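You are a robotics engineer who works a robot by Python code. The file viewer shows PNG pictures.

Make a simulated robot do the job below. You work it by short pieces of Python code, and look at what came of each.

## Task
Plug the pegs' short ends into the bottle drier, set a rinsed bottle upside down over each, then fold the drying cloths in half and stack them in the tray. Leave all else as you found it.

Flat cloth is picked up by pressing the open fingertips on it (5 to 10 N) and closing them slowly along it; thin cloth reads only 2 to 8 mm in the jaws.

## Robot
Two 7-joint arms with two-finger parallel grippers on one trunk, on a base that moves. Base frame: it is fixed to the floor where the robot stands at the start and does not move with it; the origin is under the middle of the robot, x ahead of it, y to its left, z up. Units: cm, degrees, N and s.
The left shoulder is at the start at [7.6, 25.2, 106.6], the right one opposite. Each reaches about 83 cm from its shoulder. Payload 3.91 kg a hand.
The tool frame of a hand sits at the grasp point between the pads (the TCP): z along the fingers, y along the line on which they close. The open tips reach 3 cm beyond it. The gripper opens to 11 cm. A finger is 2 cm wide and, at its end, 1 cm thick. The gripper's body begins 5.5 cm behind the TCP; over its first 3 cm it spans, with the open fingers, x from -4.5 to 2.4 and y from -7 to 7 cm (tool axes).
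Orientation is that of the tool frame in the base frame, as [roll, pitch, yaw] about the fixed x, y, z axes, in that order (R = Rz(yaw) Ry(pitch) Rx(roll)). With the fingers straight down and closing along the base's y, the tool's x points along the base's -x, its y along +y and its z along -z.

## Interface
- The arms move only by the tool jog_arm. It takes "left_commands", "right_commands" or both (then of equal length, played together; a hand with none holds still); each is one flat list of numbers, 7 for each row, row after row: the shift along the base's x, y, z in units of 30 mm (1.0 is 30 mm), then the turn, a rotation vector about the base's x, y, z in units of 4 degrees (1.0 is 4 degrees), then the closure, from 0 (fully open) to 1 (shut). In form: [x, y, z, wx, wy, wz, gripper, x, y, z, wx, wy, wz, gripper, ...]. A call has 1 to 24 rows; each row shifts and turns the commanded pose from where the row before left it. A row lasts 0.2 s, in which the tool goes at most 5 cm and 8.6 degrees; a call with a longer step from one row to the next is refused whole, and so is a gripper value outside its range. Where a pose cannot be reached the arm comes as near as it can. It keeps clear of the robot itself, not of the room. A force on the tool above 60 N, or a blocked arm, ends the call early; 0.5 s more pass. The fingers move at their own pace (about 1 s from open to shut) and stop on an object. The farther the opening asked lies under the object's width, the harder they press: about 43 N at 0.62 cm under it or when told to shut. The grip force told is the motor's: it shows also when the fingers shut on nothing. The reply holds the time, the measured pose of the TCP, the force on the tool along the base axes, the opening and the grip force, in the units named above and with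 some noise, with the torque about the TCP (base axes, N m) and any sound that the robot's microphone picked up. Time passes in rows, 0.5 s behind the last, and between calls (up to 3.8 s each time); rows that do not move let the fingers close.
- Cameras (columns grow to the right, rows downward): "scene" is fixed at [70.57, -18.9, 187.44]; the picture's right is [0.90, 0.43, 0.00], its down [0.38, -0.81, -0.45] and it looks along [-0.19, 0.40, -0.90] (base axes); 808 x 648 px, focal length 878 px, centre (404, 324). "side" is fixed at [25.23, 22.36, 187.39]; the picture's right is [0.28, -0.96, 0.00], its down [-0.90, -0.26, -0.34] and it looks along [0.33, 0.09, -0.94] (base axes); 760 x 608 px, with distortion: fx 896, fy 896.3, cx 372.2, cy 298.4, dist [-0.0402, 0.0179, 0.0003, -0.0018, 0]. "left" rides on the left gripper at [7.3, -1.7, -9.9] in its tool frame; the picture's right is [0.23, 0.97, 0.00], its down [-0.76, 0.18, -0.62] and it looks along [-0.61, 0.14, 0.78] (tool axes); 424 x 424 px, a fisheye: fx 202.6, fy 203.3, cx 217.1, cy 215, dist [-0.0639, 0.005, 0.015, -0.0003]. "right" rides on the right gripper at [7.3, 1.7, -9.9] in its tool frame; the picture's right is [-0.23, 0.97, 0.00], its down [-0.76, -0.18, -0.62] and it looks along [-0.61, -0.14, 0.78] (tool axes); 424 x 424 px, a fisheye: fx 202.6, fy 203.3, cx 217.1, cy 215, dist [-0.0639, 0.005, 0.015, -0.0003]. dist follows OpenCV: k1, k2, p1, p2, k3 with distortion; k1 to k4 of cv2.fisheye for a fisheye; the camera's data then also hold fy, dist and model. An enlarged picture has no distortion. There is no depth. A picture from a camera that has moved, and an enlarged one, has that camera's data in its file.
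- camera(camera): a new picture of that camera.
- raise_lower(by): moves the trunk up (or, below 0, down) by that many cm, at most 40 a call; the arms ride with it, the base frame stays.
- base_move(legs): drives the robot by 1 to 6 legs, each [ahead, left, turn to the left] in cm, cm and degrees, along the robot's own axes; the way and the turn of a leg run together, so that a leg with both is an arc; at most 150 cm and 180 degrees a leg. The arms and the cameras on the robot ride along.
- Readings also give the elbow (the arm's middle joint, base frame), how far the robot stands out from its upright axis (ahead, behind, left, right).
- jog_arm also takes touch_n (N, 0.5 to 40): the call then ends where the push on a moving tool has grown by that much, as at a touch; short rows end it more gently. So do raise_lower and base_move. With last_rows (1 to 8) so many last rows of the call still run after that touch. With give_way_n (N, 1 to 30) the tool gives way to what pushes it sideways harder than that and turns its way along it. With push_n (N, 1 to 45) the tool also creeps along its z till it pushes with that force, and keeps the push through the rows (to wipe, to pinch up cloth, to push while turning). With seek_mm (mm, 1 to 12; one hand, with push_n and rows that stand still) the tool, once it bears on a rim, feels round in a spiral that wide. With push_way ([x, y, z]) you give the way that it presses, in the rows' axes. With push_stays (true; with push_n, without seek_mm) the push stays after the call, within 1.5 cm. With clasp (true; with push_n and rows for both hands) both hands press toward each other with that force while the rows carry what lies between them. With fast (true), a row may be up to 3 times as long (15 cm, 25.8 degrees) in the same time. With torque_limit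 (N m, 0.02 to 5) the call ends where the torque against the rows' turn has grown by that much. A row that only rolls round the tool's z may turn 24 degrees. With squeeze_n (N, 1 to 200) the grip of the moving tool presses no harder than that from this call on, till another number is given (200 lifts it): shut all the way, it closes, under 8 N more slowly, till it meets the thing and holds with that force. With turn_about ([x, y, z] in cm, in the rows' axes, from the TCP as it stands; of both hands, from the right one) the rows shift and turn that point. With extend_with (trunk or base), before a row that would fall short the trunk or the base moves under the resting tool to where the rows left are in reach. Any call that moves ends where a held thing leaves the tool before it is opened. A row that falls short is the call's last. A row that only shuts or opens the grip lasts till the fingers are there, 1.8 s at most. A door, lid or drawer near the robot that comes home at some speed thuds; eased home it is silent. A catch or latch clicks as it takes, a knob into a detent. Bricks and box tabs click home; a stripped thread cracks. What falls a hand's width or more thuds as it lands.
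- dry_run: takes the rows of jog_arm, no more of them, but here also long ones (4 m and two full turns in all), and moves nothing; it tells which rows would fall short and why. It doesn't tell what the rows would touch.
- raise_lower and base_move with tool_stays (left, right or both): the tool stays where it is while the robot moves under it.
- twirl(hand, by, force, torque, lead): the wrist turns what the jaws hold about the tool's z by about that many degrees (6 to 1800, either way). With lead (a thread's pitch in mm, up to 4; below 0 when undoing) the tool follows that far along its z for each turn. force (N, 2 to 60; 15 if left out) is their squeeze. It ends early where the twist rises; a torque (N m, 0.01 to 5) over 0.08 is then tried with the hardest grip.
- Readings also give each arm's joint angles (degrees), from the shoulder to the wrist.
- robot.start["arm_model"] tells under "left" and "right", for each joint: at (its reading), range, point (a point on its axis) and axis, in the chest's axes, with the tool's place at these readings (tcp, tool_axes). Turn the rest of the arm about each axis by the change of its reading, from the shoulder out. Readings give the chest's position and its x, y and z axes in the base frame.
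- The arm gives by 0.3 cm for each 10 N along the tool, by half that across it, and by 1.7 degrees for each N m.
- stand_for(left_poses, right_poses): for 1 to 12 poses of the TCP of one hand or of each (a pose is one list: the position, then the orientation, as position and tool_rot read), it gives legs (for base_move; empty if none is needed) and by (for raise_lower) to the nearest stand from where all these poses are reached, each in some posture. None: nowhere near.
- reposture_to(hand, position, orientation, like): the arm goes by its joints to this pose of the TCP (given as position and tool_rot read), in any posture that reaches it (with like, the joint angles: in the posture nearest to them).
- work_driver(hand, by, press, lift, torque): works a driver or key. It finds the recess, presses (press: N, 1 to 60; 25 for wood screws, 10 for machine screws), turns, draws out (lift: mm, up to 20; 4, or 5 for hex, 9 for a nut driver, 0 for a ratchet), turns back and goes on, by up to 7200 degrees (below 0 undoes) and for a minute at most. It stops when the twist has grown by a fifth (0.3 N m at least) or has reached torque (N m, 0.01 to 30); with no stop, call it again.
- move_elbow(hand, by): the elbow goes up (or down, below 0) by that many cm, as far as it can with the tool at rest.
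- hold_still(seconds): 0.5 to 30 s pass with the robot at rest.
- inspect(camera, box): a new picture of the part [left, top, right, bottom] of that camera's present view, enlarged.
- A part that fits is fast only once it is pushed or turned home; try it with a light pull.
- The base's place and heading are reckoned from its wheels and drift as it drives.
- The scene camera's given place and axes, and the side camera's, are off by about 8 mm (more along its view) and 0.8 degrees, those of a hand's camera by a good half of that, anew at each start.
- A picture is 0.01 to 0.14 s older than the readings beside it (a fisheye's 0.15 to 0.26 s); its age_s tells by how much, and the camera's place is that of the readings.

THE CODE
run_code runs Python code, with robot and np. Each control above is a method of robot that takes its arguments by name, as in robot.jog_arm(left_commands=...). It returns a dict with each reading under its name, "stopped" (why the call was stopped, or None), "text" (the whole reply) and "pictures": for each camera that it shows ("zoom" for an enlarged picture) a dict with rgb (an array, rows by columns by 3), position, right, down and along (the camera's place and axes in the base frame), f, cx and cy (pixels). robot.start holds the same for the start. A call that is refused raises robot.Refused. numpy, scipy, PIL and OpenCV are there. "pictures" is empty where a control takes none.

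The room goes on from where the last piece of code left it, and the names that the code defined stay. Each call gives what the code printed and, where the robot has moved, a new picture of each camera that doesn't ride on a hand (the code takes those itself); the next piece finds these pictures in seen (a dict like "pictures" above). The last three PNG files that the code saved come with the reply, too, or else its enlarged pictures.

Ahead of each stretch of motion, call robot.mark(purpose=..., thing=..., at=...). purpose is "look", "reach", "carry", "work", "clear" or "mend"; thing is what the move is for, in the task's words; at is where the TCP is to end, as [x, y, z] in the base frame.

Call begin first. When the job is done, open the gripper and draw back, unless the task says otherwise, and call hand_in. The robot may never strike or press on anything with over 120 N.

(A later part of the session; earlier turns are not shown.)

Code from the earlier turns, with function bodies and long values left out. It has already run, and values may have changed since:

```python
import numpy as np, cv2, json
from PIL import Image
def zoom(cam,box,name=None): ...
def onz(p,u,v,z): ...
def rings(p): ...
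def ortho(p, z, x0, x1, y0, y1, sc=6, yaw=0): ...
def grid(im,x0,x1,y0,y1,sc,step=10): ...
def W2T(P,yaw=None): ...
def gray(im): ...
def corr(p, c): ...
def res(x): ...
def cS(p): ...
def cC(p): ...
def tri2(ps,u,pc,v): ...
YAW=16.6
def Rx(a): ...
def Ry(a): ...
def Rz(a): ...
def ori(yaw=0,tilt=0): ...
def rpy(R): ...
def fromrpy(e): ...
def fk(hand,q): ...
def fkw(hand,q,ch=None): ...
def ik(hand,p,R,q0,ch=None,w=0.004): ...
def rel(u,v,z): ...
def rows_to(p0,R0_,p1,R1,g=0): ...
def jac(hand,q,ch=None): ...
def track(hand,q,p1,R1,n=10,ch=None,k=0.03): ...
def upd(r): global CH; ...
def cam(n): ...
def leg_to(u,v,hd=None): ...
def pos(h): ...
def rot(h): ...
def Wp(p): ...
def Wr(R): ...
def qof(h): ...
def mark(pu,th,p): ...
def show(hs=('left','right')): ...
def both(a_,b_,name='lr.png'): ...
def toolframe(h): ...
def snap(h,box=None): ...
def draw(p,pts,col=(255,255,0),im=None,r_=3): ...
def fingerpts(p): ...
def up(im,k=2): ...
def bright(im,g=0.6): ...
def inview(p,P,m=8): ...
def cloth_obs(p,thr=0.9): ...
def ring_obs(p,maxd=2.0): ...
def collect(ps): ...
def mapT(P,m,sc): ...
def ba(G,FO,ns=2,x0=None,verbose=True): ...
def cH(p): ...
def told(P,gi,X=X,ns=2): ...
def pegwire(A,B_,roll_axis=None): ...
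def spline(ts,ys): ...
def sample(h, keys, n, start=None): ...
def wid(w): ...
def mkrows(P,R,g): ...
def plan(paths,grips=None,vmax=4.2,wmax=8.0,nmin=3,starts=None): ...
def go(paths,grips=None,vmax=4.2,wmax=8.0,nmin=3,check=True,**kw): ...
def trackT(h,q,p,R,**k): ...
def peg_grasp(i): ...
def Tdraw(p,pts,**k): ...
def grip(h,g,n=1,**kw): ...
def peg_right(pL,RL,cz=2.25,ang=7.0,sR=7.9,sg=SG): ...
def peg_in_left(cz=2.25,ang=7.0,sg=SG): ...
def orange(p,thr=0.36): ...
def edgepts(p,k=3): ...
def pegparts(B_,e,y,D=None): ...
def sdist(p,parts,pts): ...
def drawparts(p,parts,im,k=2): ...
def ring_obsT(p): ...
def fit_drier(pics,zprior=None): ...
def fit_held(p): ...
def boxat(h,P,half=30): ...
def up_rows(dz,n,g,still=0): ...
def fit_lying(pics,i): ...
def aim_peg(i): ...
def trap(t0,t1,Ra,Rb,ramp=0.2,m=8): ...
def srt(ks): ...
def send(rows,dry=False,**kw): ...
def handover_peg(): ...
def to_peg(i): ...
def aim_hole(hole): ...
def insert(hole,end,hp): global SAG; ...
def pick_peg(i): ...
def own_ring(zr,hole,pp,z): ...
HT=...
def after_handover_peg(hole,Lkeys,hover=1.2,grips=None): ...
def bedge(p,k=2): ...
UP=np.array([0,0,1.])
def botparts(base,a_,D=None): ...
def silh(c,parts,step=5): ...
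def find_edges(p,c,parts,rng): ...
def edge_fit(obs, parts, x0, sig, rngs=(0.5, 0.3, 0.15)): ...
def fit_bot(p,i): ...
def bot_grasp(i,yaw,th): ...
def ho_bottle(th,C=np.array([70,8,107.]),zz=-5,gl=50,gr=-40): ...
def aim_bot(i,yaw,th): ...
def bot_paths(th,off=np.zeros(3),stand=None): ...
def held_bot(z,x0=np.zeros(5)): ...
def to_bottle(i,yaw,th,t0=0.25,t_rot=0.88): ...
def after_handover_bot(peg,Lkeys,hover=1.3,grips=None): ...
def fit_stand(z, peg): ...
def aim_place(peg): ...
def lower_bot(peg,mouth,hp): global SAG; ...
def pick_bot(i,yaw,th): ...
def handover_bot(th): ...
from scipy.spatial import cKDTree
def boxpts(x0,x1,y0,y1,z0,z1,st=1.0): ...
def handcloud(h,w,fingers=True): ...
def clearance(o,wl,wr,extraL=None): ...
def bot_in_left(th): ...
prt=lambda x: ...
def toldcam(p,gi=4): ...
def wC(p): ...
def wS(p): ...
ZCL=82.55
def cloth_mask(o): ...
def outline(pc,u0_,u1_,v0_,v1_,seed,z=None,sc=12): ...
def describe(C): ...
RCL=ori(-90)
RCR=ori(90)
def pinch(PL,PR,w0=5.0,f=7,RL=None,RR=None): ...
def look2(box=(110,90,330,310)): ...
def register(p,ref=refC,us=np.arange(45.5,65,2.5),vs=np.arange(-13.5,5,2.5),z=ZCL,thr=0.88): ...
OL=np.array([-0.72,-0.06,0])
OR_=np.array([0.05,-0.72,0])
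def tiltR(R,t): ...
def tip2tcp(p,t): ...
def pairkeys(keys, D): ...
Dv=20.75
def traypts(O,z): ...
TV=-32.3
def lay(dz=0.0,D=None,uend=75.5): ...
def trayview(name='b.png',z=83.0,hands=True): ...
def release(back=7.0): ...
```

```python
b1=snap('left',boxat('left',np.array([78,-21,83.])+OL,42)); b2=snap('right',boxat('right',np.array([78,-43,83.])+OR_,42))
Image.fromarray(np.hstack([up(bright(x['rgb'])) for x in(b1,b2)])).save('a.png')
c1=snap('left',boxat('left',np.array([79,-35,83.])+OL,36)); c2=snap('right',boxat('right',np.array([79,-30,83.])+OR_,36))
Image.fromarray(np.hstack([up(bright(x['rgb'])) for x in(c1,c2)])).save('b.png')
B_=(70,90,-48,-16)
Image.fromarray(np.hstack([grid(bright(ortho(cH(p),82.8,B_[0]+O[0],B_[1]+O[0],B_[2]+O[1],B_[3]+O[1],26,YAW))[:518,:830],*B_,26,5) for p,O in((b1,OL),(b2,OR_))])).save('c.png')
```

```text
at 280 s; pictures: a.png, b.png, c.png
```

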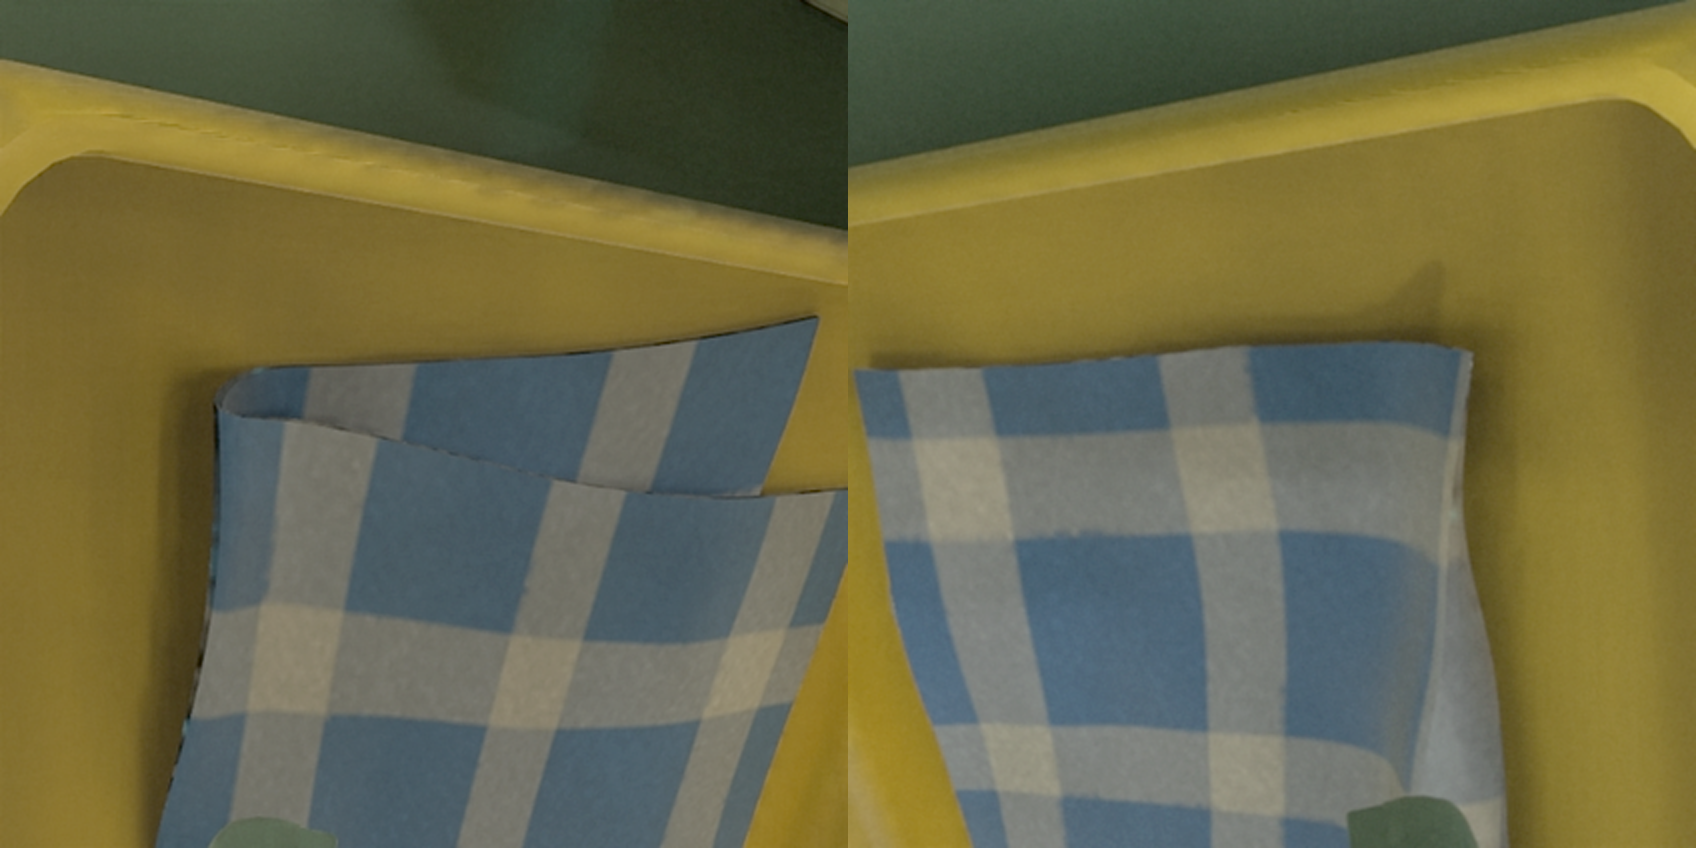

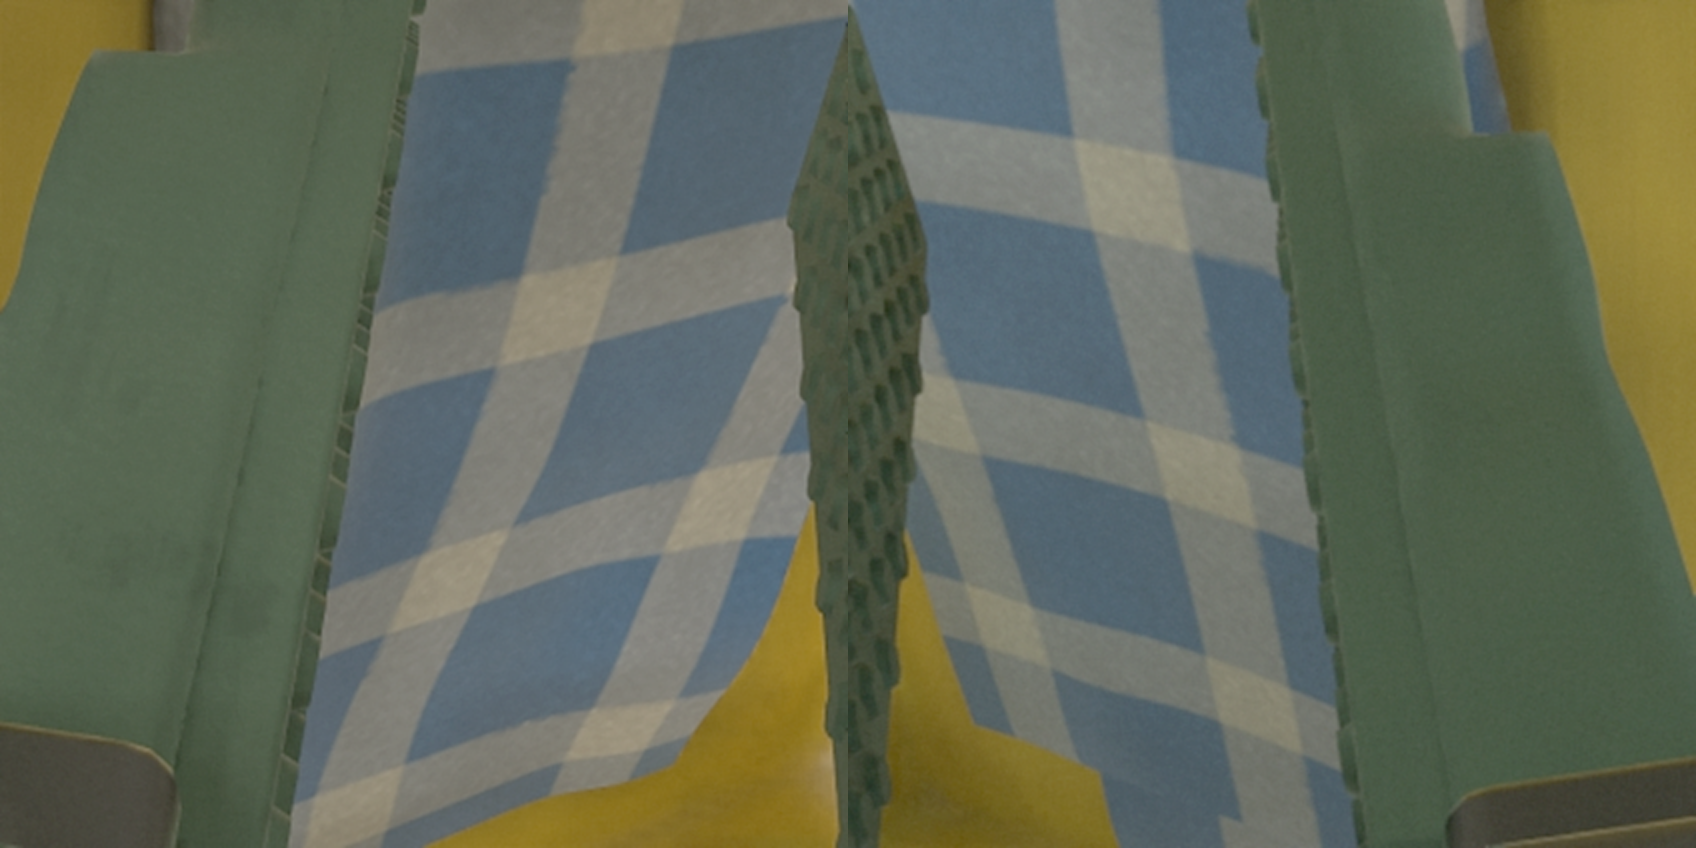

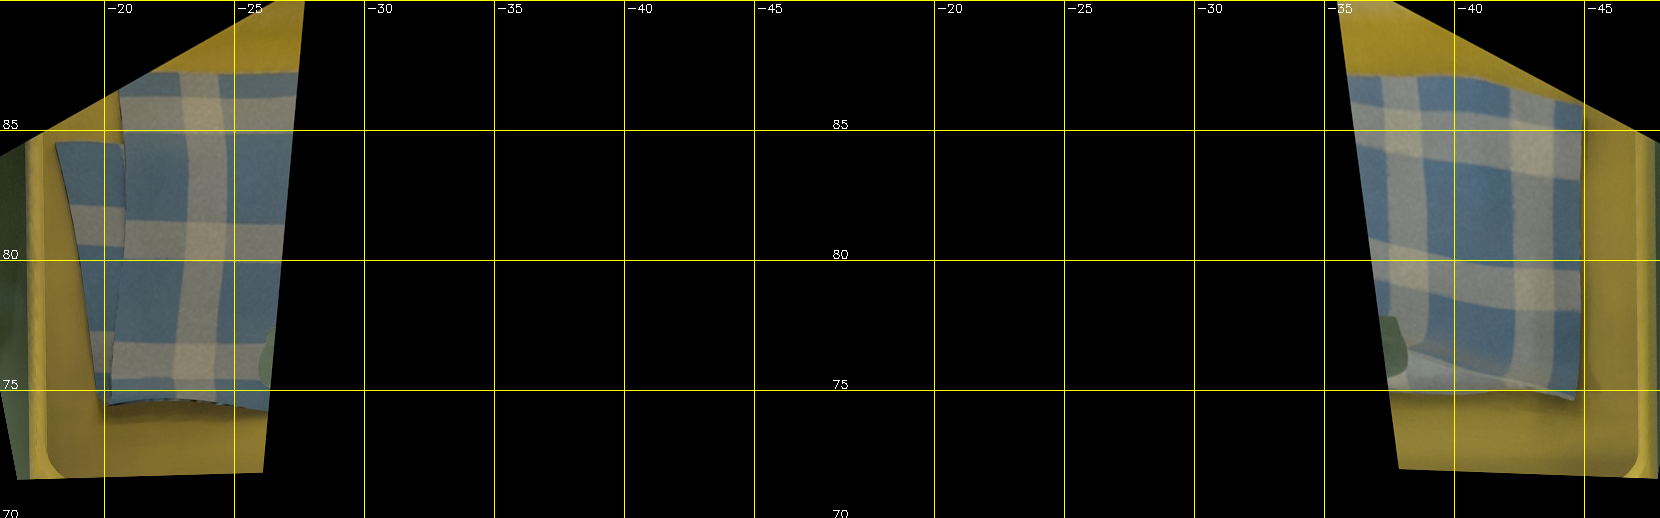

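```python
PLb=np.array([56.6,5.4,ZCL+2.8])+OL
tipc=np.array([86.85,-23.0,84.3])+OR_; Rm=tiltR(RCR,35); pm=tip2tcp(tipc,35)
paths={'left':srt([(0.45,[61,-6,100],None),(1,PLb+[0,0,8],None)]+trap(0,0.9,rot('left'),RCL)),'right':[(0.2,pos('right')+[1,0.5,0.5],None),(0.75,pm+[-1,-1.5,5],None),(1,pm,Rm)]}
o=plan(paths,{'left':[(0.2,wid(5))],'right':[(0.2,1)]},vmax=3.6); print(clearance(o,5,2.4).round(0))
bots=np.vstack([np.vstack(botparts(HT[k]+[0,-0.4,8.6],-UP)) for k in HT]); tb=cKDTree(bots)
def vs_bottles(o): return {h:min(tb.query(P+R.apply(handcloud(h,5)))[0].min() for P,R in zip(o[h][0],o[h][1])).round(1) for h in o}
print(vs_bottles(o),tb.query(pm+[-2.2,2.6,-1]+Rm.apply(handcloud('right',0)))[0].min())
assert min(vs_bottles(o).values())>2
mark('mend','drying cloth',pm)
go(paths,{'left':[(0.2,wid(5))],'right':[(0.2,1)]},vmax=3.6); show()
b2=snap('right',boxat('right',tipc-[2,0,1],55)); zs_=zoom('side',[610,130,740,250],'b.png'); zc_=zoom('scene',[500,560,660,648],'c.png')
Image.fromarray(up(bright(b2['rgb']))).save('a.png')
```

```text
[12. 12. 14. 16. 18. 20. 21. 21. 20. 19. 18. 18. 19. 19. 20. 21. 21. 21.]
{'left': np.float64(7.1), 'right': np.float64(6.1)} 3.9286622509971476
left [55.86  5.41 93.33] z [ 0.  0. -1.] w 5.02 gf 0.0 F [ 0.4  0.3 -0.2] q [107.  65. -85. 136.  85. -90. -20.] el [ 43.  33. 112.]
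right [ 85.14 -23.7   86.74] z [ 0.58  0.   -0.82] w 0.0 gf 33.1 F [0.08 0.6  0.  ] q [106.  12. -98.  76.  48. -66. -14.] el [ 59. -50. 109.]
stopped None chest [ 24.54 -20.87 115.62] t 283.6
at 284 s; pictures: scene, side, b.png, c.png, a.png
```

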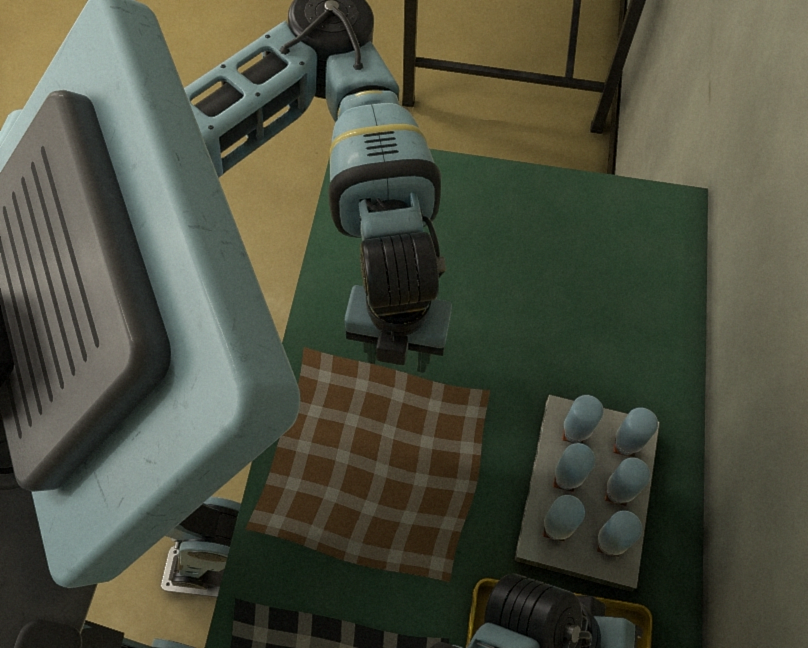

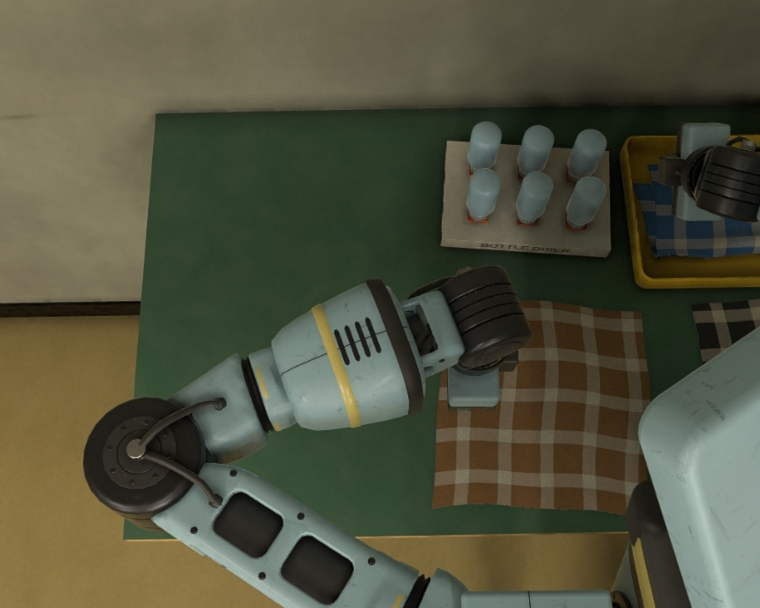

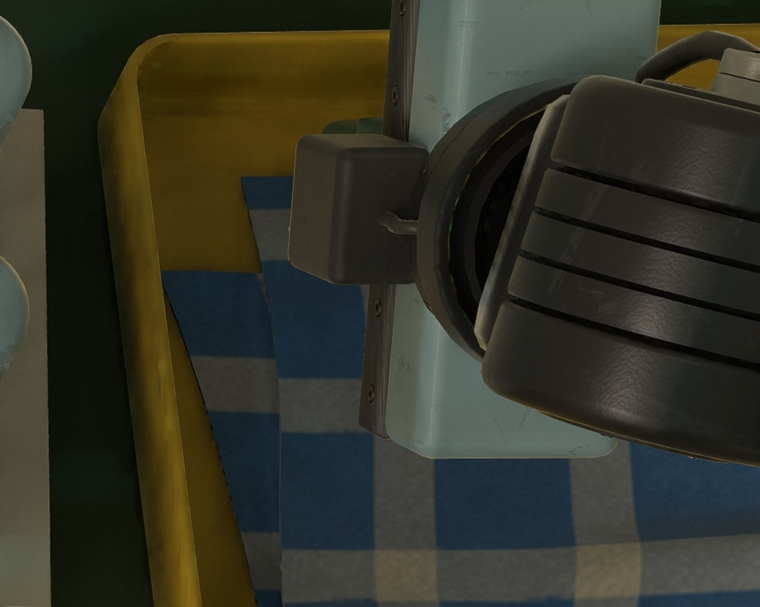

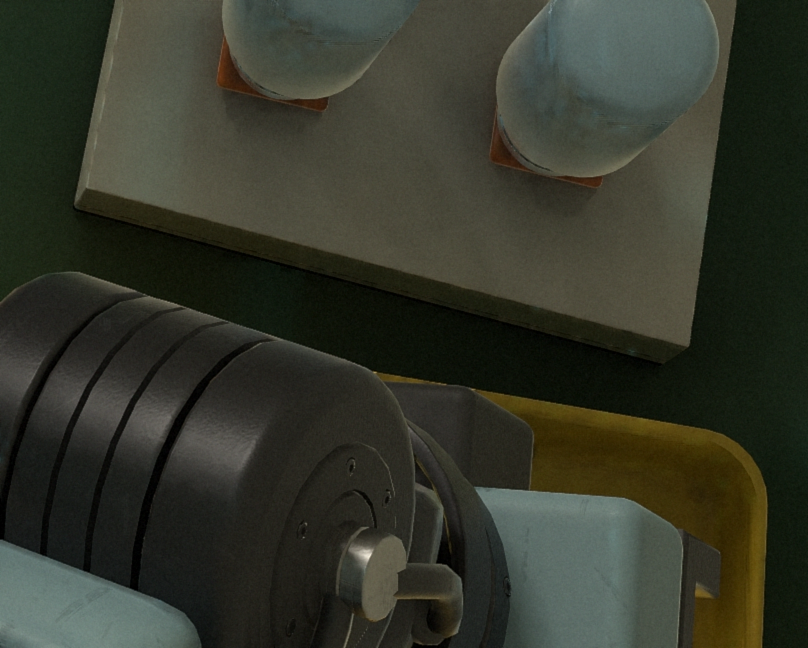

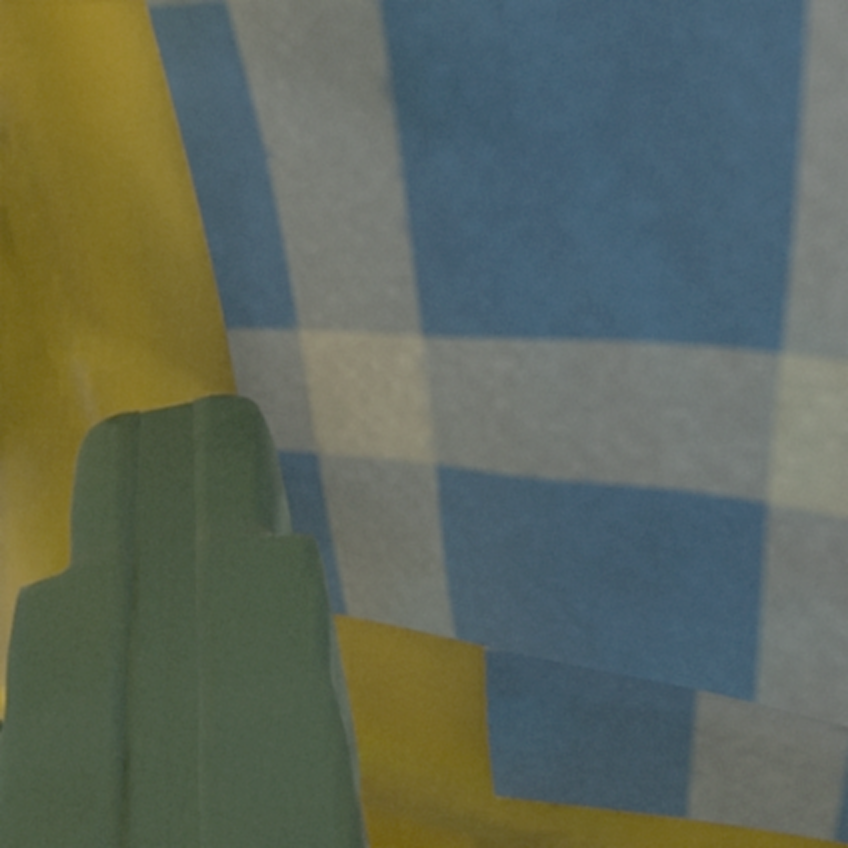

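```python
c_=cH(b2); ctop=W2T(onz(c_,345/2,615/2,82.75)); cbot=W2T(onz(c_,496/2,796/2,82.7)); e2=W2T(onz(c_,232/2,335/2,82.75)); print(ctop,cbot,e2,cbot-ctop)
tipnow=pos('right')+rot('right').apply([0,0,3.]); print(tipnow)
ucont=e2[0]-0.75; du=ucont+0.8-tipnow[0]; print(du); assert abs(du)<1
p0=pos('right'); r=go({'right':[(0.4,p0+[du,0,-0.5],None),(1,p0+[du,0,-1.6],None)]},nmin=6,touch_n=2.5); show(['right'])
print('tip',pos('right')+rot('right').apply([0,0,3.]))
d=np.array([-2.1,2.3,0]); n=10; rw=np.zeros((n+2,7)); rw[:,6]=1
w_=np.sin(np.pi*(np.arange(n)+0.5)/n); w_/=w_.sum(); rw[2:,:3]=np.outer(w_,Rz(YAW).apply(d)/3)
send({'right':rw},push_n=4,push_way=[0,0,-1]); show(['right'])
b2=snap('right',boxat('right',tipc-[4,-1,1],75)); zs_=zoom('side',[610,130,760,290],'b.png')
Image.fromarray(up(bright(b2['rgb']))).save('a.png')
```

```text
[ 86.21 -20.93  82.75] [ 84.41 -18.38  82.7 ] [ 87.04 -24.69  82.75] [-1.8   2.55 -0.05]
[ 86.87 -23.7   84.29]
0.22727741898809484
STOPPED: stopped in row 5 (right hand): the force on the tool changed by as much as was asked; the commanded pose now lies on the row's line, as far along as the tool got
right [ 85.43 -23.74  86.16] z [ 0.58  0.   -0.82] w 0.0 gf 33.0 F [0.49 0.59 0.3 ] q [106.  11. -98.  74.  48. -66. -14.] el [ 59. -50. 108.]
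stopped stopped in row 5 (right hand): the force on the tool changed by as much as was asked; the commanded pose now lies on the row's line, as far along as the tool got chest [ 24.54 -20.87 115.62] t 285.1
tip [ 87.16 -23.73  83.71]
right [ 83.36 -21.52  86.11] z [ 0.58  0.   -0.82] w 0.0 gf 32.8 F [ 1.02 -0.09  3.6 ] q [105.  10. -98.  77.  46. -69. -10.] el [ 59. -49. 108.]
stopped None chest [ 24.53 -20.88 115.62] t 287.7
at 288 s; pictures: scene, side, b.png, a.png
```

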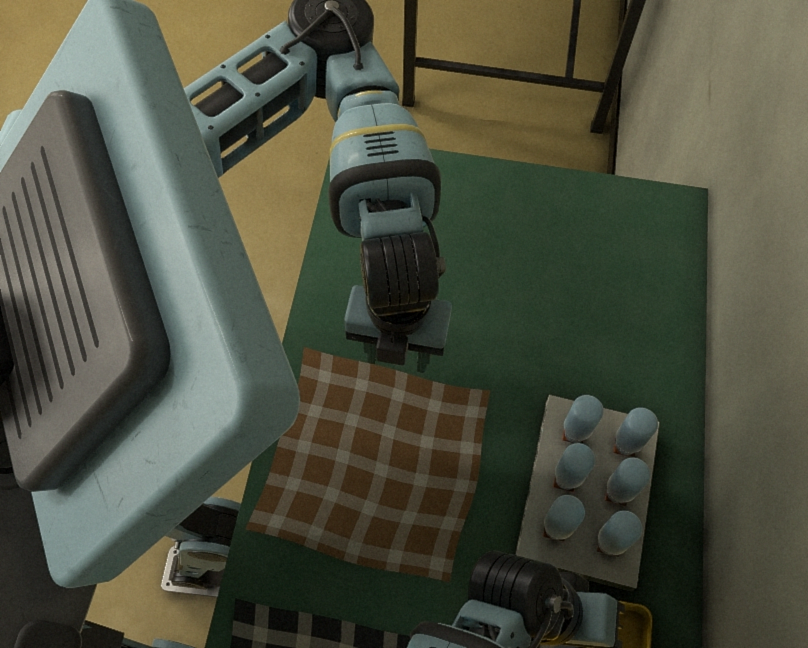

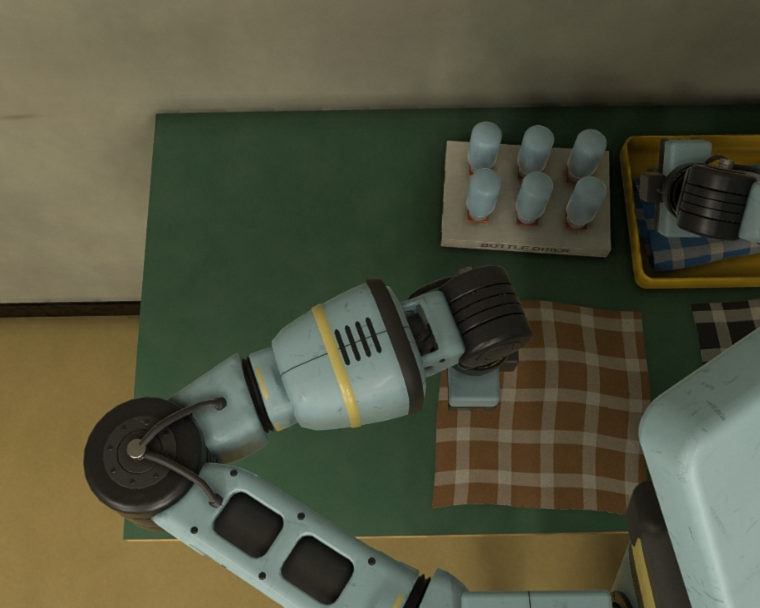

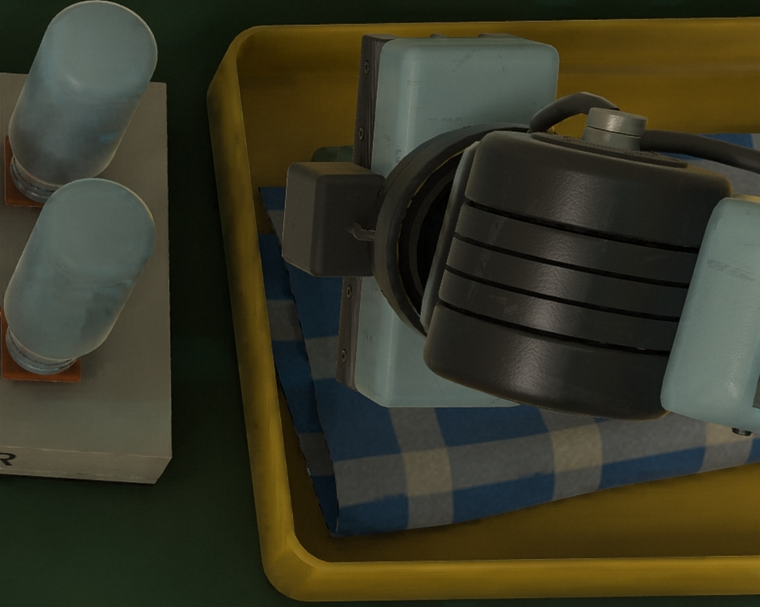

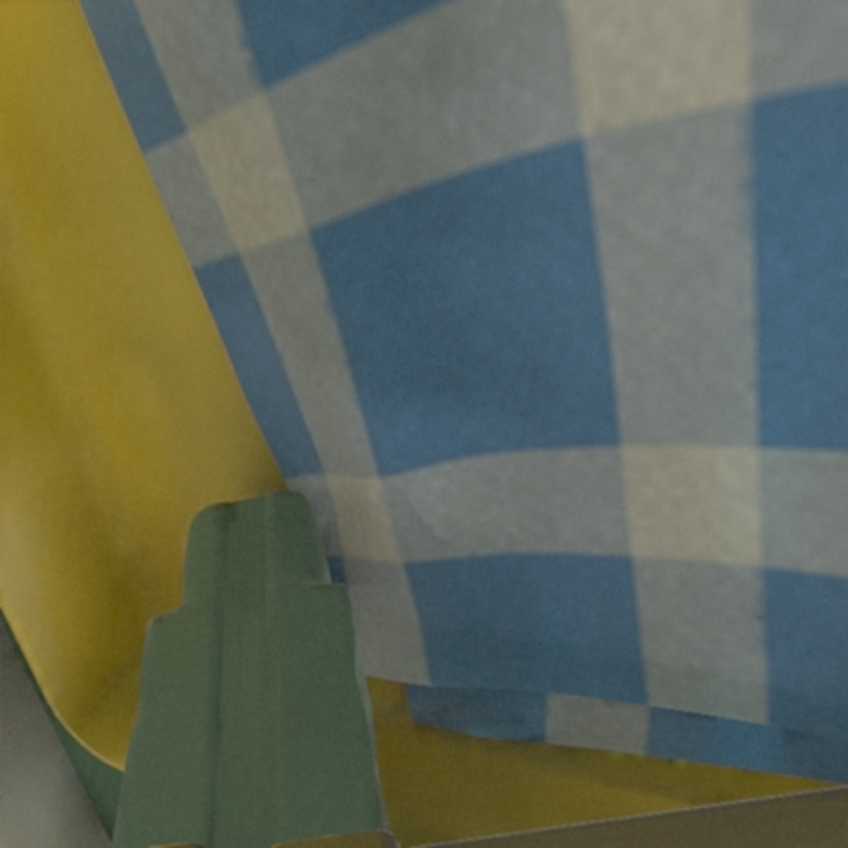

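```python
p0=pos('right'); mark('clear','drying cloth',p0+[-6,-2,11])
go({'right':[(0.35,p0+[-0.5,-0.2,3.5],None),(1,p0+[-8,-3,11],tiltR(RCR,25))]},{'right':[(0.4,wid(5))]},nmin=7); show(['right'])
Rc=snap('right'); trayview(hands=False); 
Image.fromarray(np.hstack([up(bright(Rc['rgb'])),cv2.resize(grid(bright(ortho(cH(Rc),83.1,68+OR_[0],92+OR_[0],-50+OR_[1],-15+OR_[1],24,YAW)),68,92,-50,-15,24,5),None,fx=1,fy=1)[:576,:840].repeat(1,0).copy() if False else np.pad(grid(bright(ortho(cH(Rc),83.1,68+OR_[0],92+OR_[0],-50+OR_[1],-15+OR_[1],24,YAW)),68,92,-50,-15,24,5)[:576,:840],((0,272),(0,0),(0,0)))])).save('a.png')
```

```text
right [ 75.25 -24.49  96.9 ] z [ 0.42 -0.01 -0.91] w 5.02 gf 0.1 F [ 0.4  0.3 -0.1] q [114.  19. -90.  99.  64. -86.  -9.] el [ 59. -54. 114.]
stopped None chest [ 24.55 -20.87 115.63] t 289.4
at 289 s; pictures: scene, side, b.png, a.png
```

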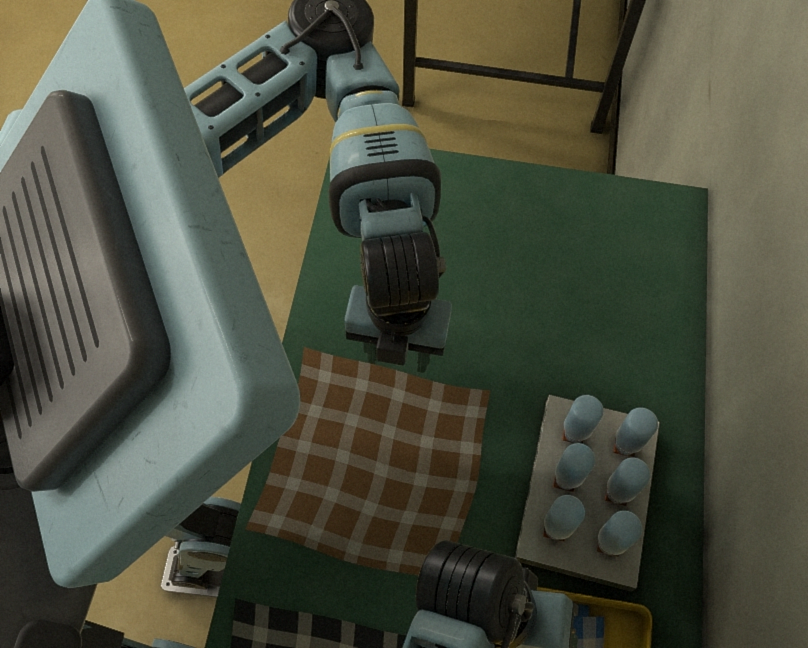

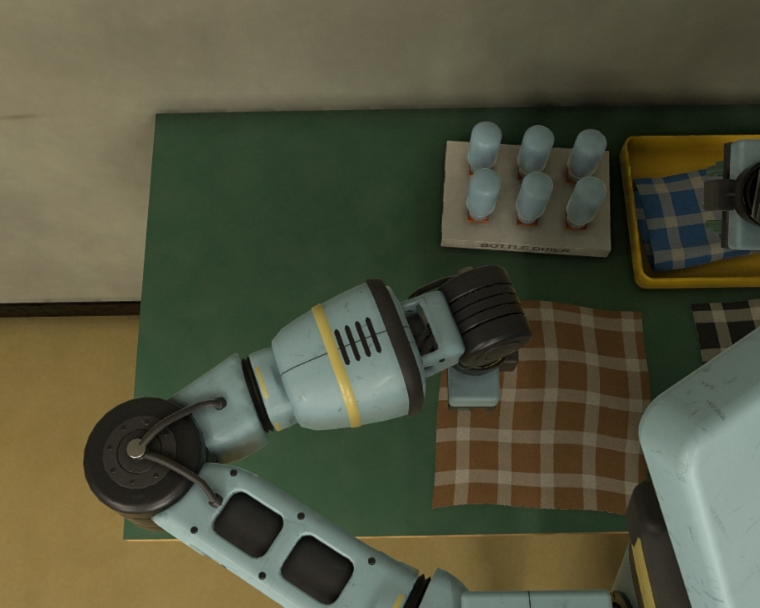

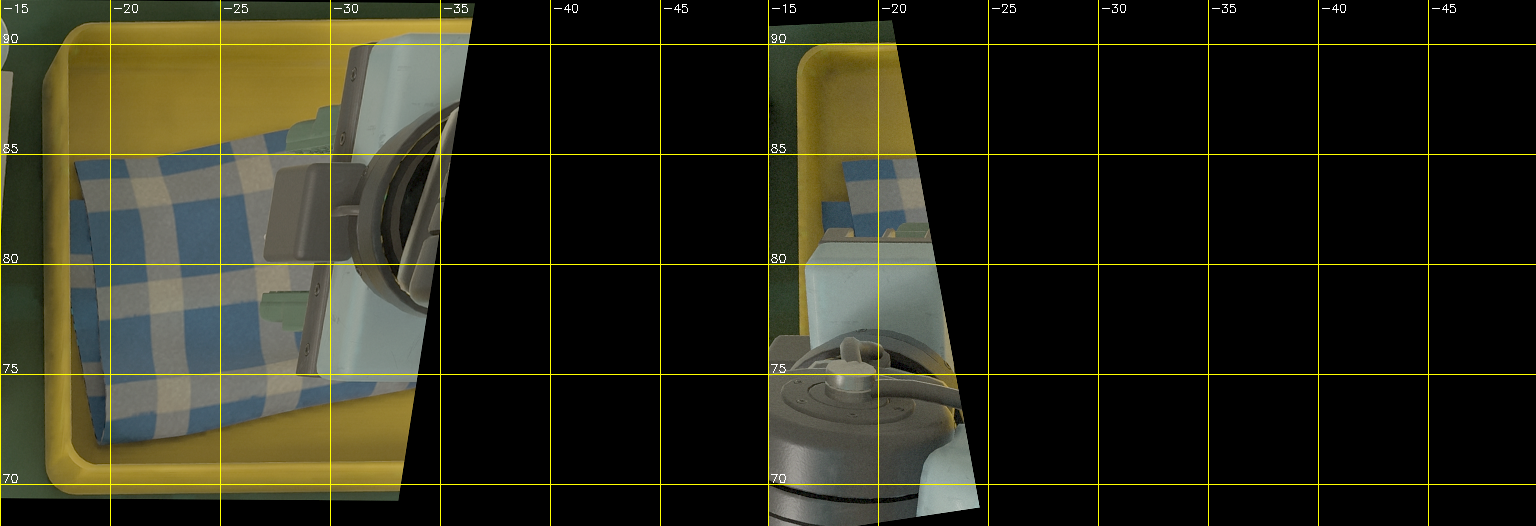

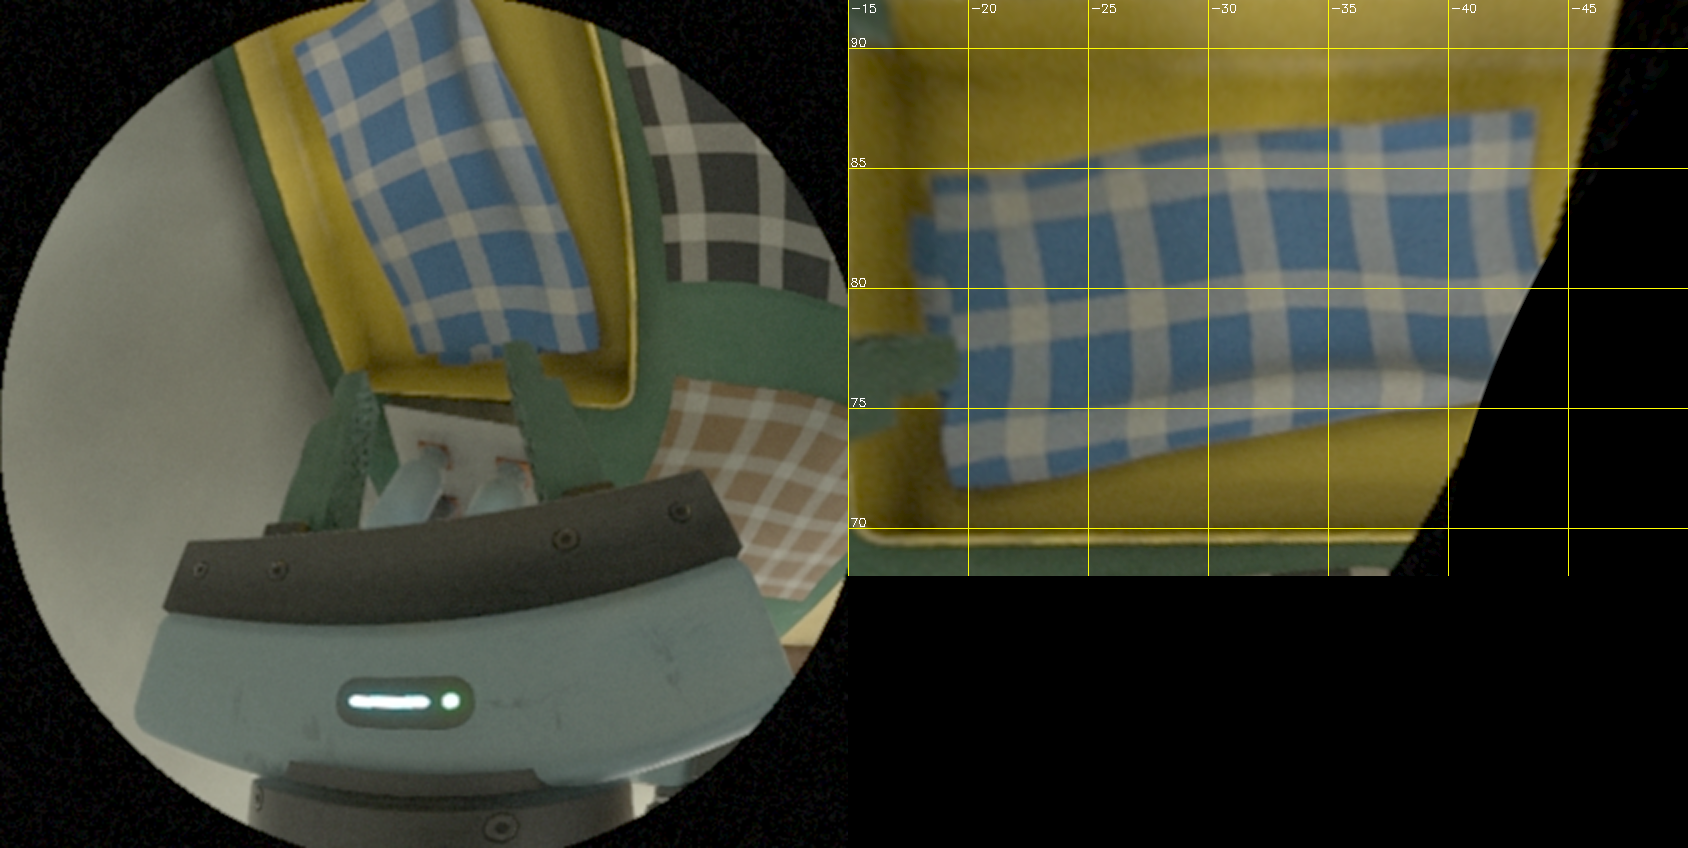

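```python
W0=4.2
PL=np.array([55.88,5.4,ZCL+2.85])+OL; PR=np.array([54.4,-15.1,ZCL+2.85])+OR_
RL_=ori(-90-4); RR_=ori(90-4)
mark('reach','drying cloth',PR)
paths={'right':srt([(0.65,PR+[3,-1.5,9.5],None),(1,PR+[0,0,3.5],None)]+trap(0,0.9,rot('right'),RR_)),'left':[(0.3,pos('left'),None),(1,PL+[0,0,3.5],RL_)]}
go(paths,{'left':[(0.2,wid(W0))],'right':[(0.2,wid(W0))]}); show()
def edges_view(P_l,P_r,z=82.4):
    ims=[]; out=[]
    for h,P in(('left',P_l),('right',P_r)):
        p=snap(h,[60,50,380,370]); sc=28; B_=(P[0]-15,P[0]+15,P[1]-7,P[1]+7); o=ortho(cH(p),z,*B_,sc,YAW); m=cloth_mask(o); res=[]
        sg=1 if h=='left' else -1
        for dv in(0,sg*1.0):
            col=m[:,int((7-dv)*sc)-2:int((7-dv)*sc)+3].mean(1)>0.5; idx=np.where(col)[0]
            runs=np.split(idx,np.where(np.diff(idx)>1)[0]+1); runs=[r_ for r_ in runs if len(r_)>8 and r_[0]>3 and r_[-1]<len(col)-4]
            res.append((B_[1]-runs[-1][-1]/sc,B_[1]-runs[0][0]/sc))
        row=m[15*sc-3:15*sc+4].mean(0)>0.5; j=7*sc
        while 0<j<len(row)-1 and row[j]: j-=sg
        print(h,'near/far',np.round(res,2).tolist(),'mid',np.mean(res,1),'side edge',round(B_[3]-j/sc,2),'hand',pos(h)); out.append((np.mean(res[0]),B_[3]-j/sc))
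        im=grid(bright(o),*B_,sc,5); q=pos(h); cv2.drawMarker(im,(int((B_[3]-q[1])*sc),int((B_[1]-q[0])*sc)),(255,0,0)); ims.append(im[:838,:390])
    Image.fromarray(np.hstack(ims)).save('a.png'); return out
ev=edges_view(PL,PR)
```

```text
left [55.17  5.31 88.92] z [ 0.  0. -1.] w 4.21 gf 0.0 F [ 0.43  0.39 -0.1 ] q [101.  65. -89. 136.  77. -86. -23.] el [ 42.  33. 111.]
right [ 54.46 -15.74  88.85] z [-0.  0. -1.] w 4.24 gf 0.1 F [ 0.13 -0.25 -0.2 ] q [103.   6. -91. 110.  77. -92.  17.] el [ 59. -46. 107.]
stopped None chest [ 24.54 -20.87 115.65] t 291.9
left near/far [[42.98, 67.55], [42.84, 67.66]] mid [55.27 55.25] side edge 8.02 hand [55.17  5.31 88.92]
right near/far [[41.88, 67.02], [45.66, 67.06]] mid [54.45 56.36] side edge -18.11 hand [ 54.46 -15.74  88.85]
at 292 s; pictures: scene, side, a.png
```

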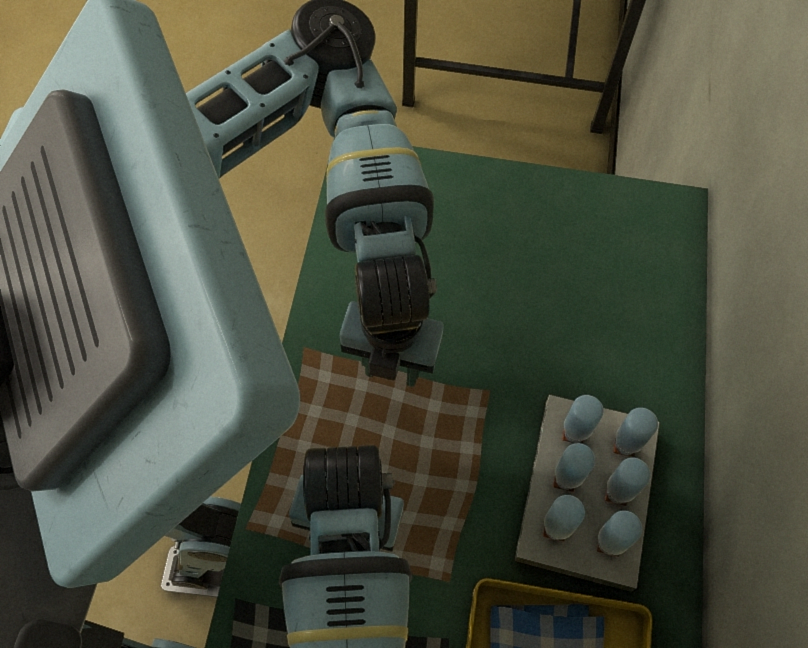

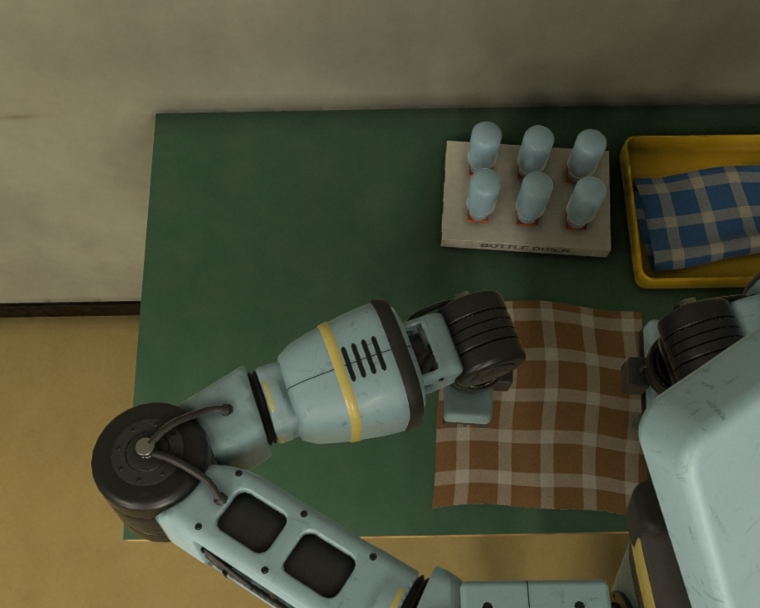

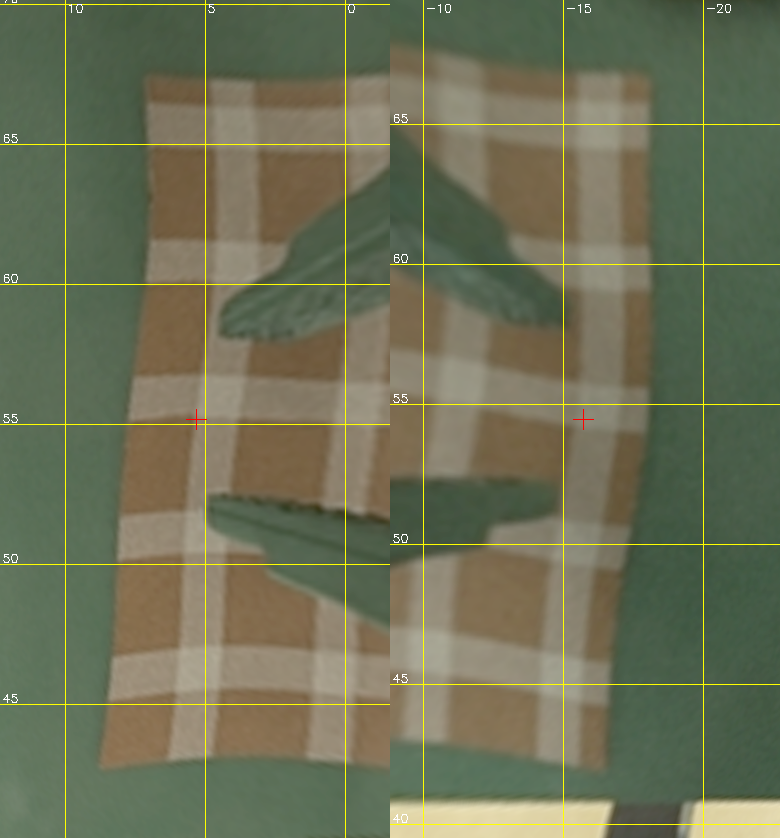

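```python
PL=np.array([55.25,5.25,85.3]); PR=np.array([54.38,-15.55,85.35])
pinch(PL,PR,w0=W0,RL=RL_,RR=RR_)
def pinch_view(z=82.45):
    ims=[]
    for h in('left','right'):
        P=pos(h); p=snap(h,[60,50,380,370]); p2=snap(h,boxat(h,P-[0,0,3],70)); sc=36; B_=(P[0]-12,P[0]+12,P[1]-5,P[1]+5)
        for pp_ in(p,p2):
            o=bright(ortho(cH(pp_),z,*B_,sc,YAW))
            for k in range(-11,12): 
                cv2.line(o,(0,int((12-k)*sc)),(25 if k%5 else 60,int((12-k)*sc)),(255,255,0),1); cv2.putText(o,str(k),(2,int((12-k)*sc)-2),0,0.4,(255,255,255),1)
                cv2.line(o,(o.shape[1]-25,int((12-k)*sc)),(o.shape[1],int((12-k)*sc)),(255,255,0),1)
            ims.append(o[:860,:358])
        o=ortho(cH(p),z,*B_,sc,YAW); m=cloth_mask(o); col=m[:,5*sc-2:5*sc+3].mean(1)>0.5; idx=np.where(col)[0]
        print(h,'far',round(12-idx[0]/sc,2),'near',round(idx[-1]/sc-12,2))
    Image.fromarray(np.hstack(ims)).save('b.png')
pinch_view(); _=look2()
```

```text
left [55.24  5.25 85.33] z [ 0.  0. -1.] w 4.21 gf 0.1 F [0.13 0.8  8.  ] q [ 97.  64. -91. 134.  71. -83. -23.] el [ 43.  33. 109.]
right [ 54.45 -15.61  85.46] z [ 0.  0. -1.] w 4.24 gf 0.0 F [ 0.23 -0.28  7.6 ] q [100.   6. -94. 108.  73. -90.  17.] el [ 58. -46. 105.]
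stopped None chest [ 24.48 -20.9  115.65] t 294.3
left [55.3   5.21 85.33] z [ 0.01 -0.   -1.  ] w 0.22 gf 43.4 F [0.17 0.57 7.  ] q [ 97.  64. -91. 134.  71. -83. -24.] el [ 42.  33. 109.]
right [ 54.37 -15.58  85.43] z [ 0. -0. -1.] w 0.22 gf 43.1 F [ 0.42 -0.33  6.9 ] q [100.   5. -94. 108.  73. -90.  17.] el [ 58. -46. 105.]
stopped None chest [ 24.49 -20.9  115.65] t 298.5
left far 10.61 near 10.97
right far 11.19 near 10.81
at 299 s; pictures: scene, side, b.png, a.png
```

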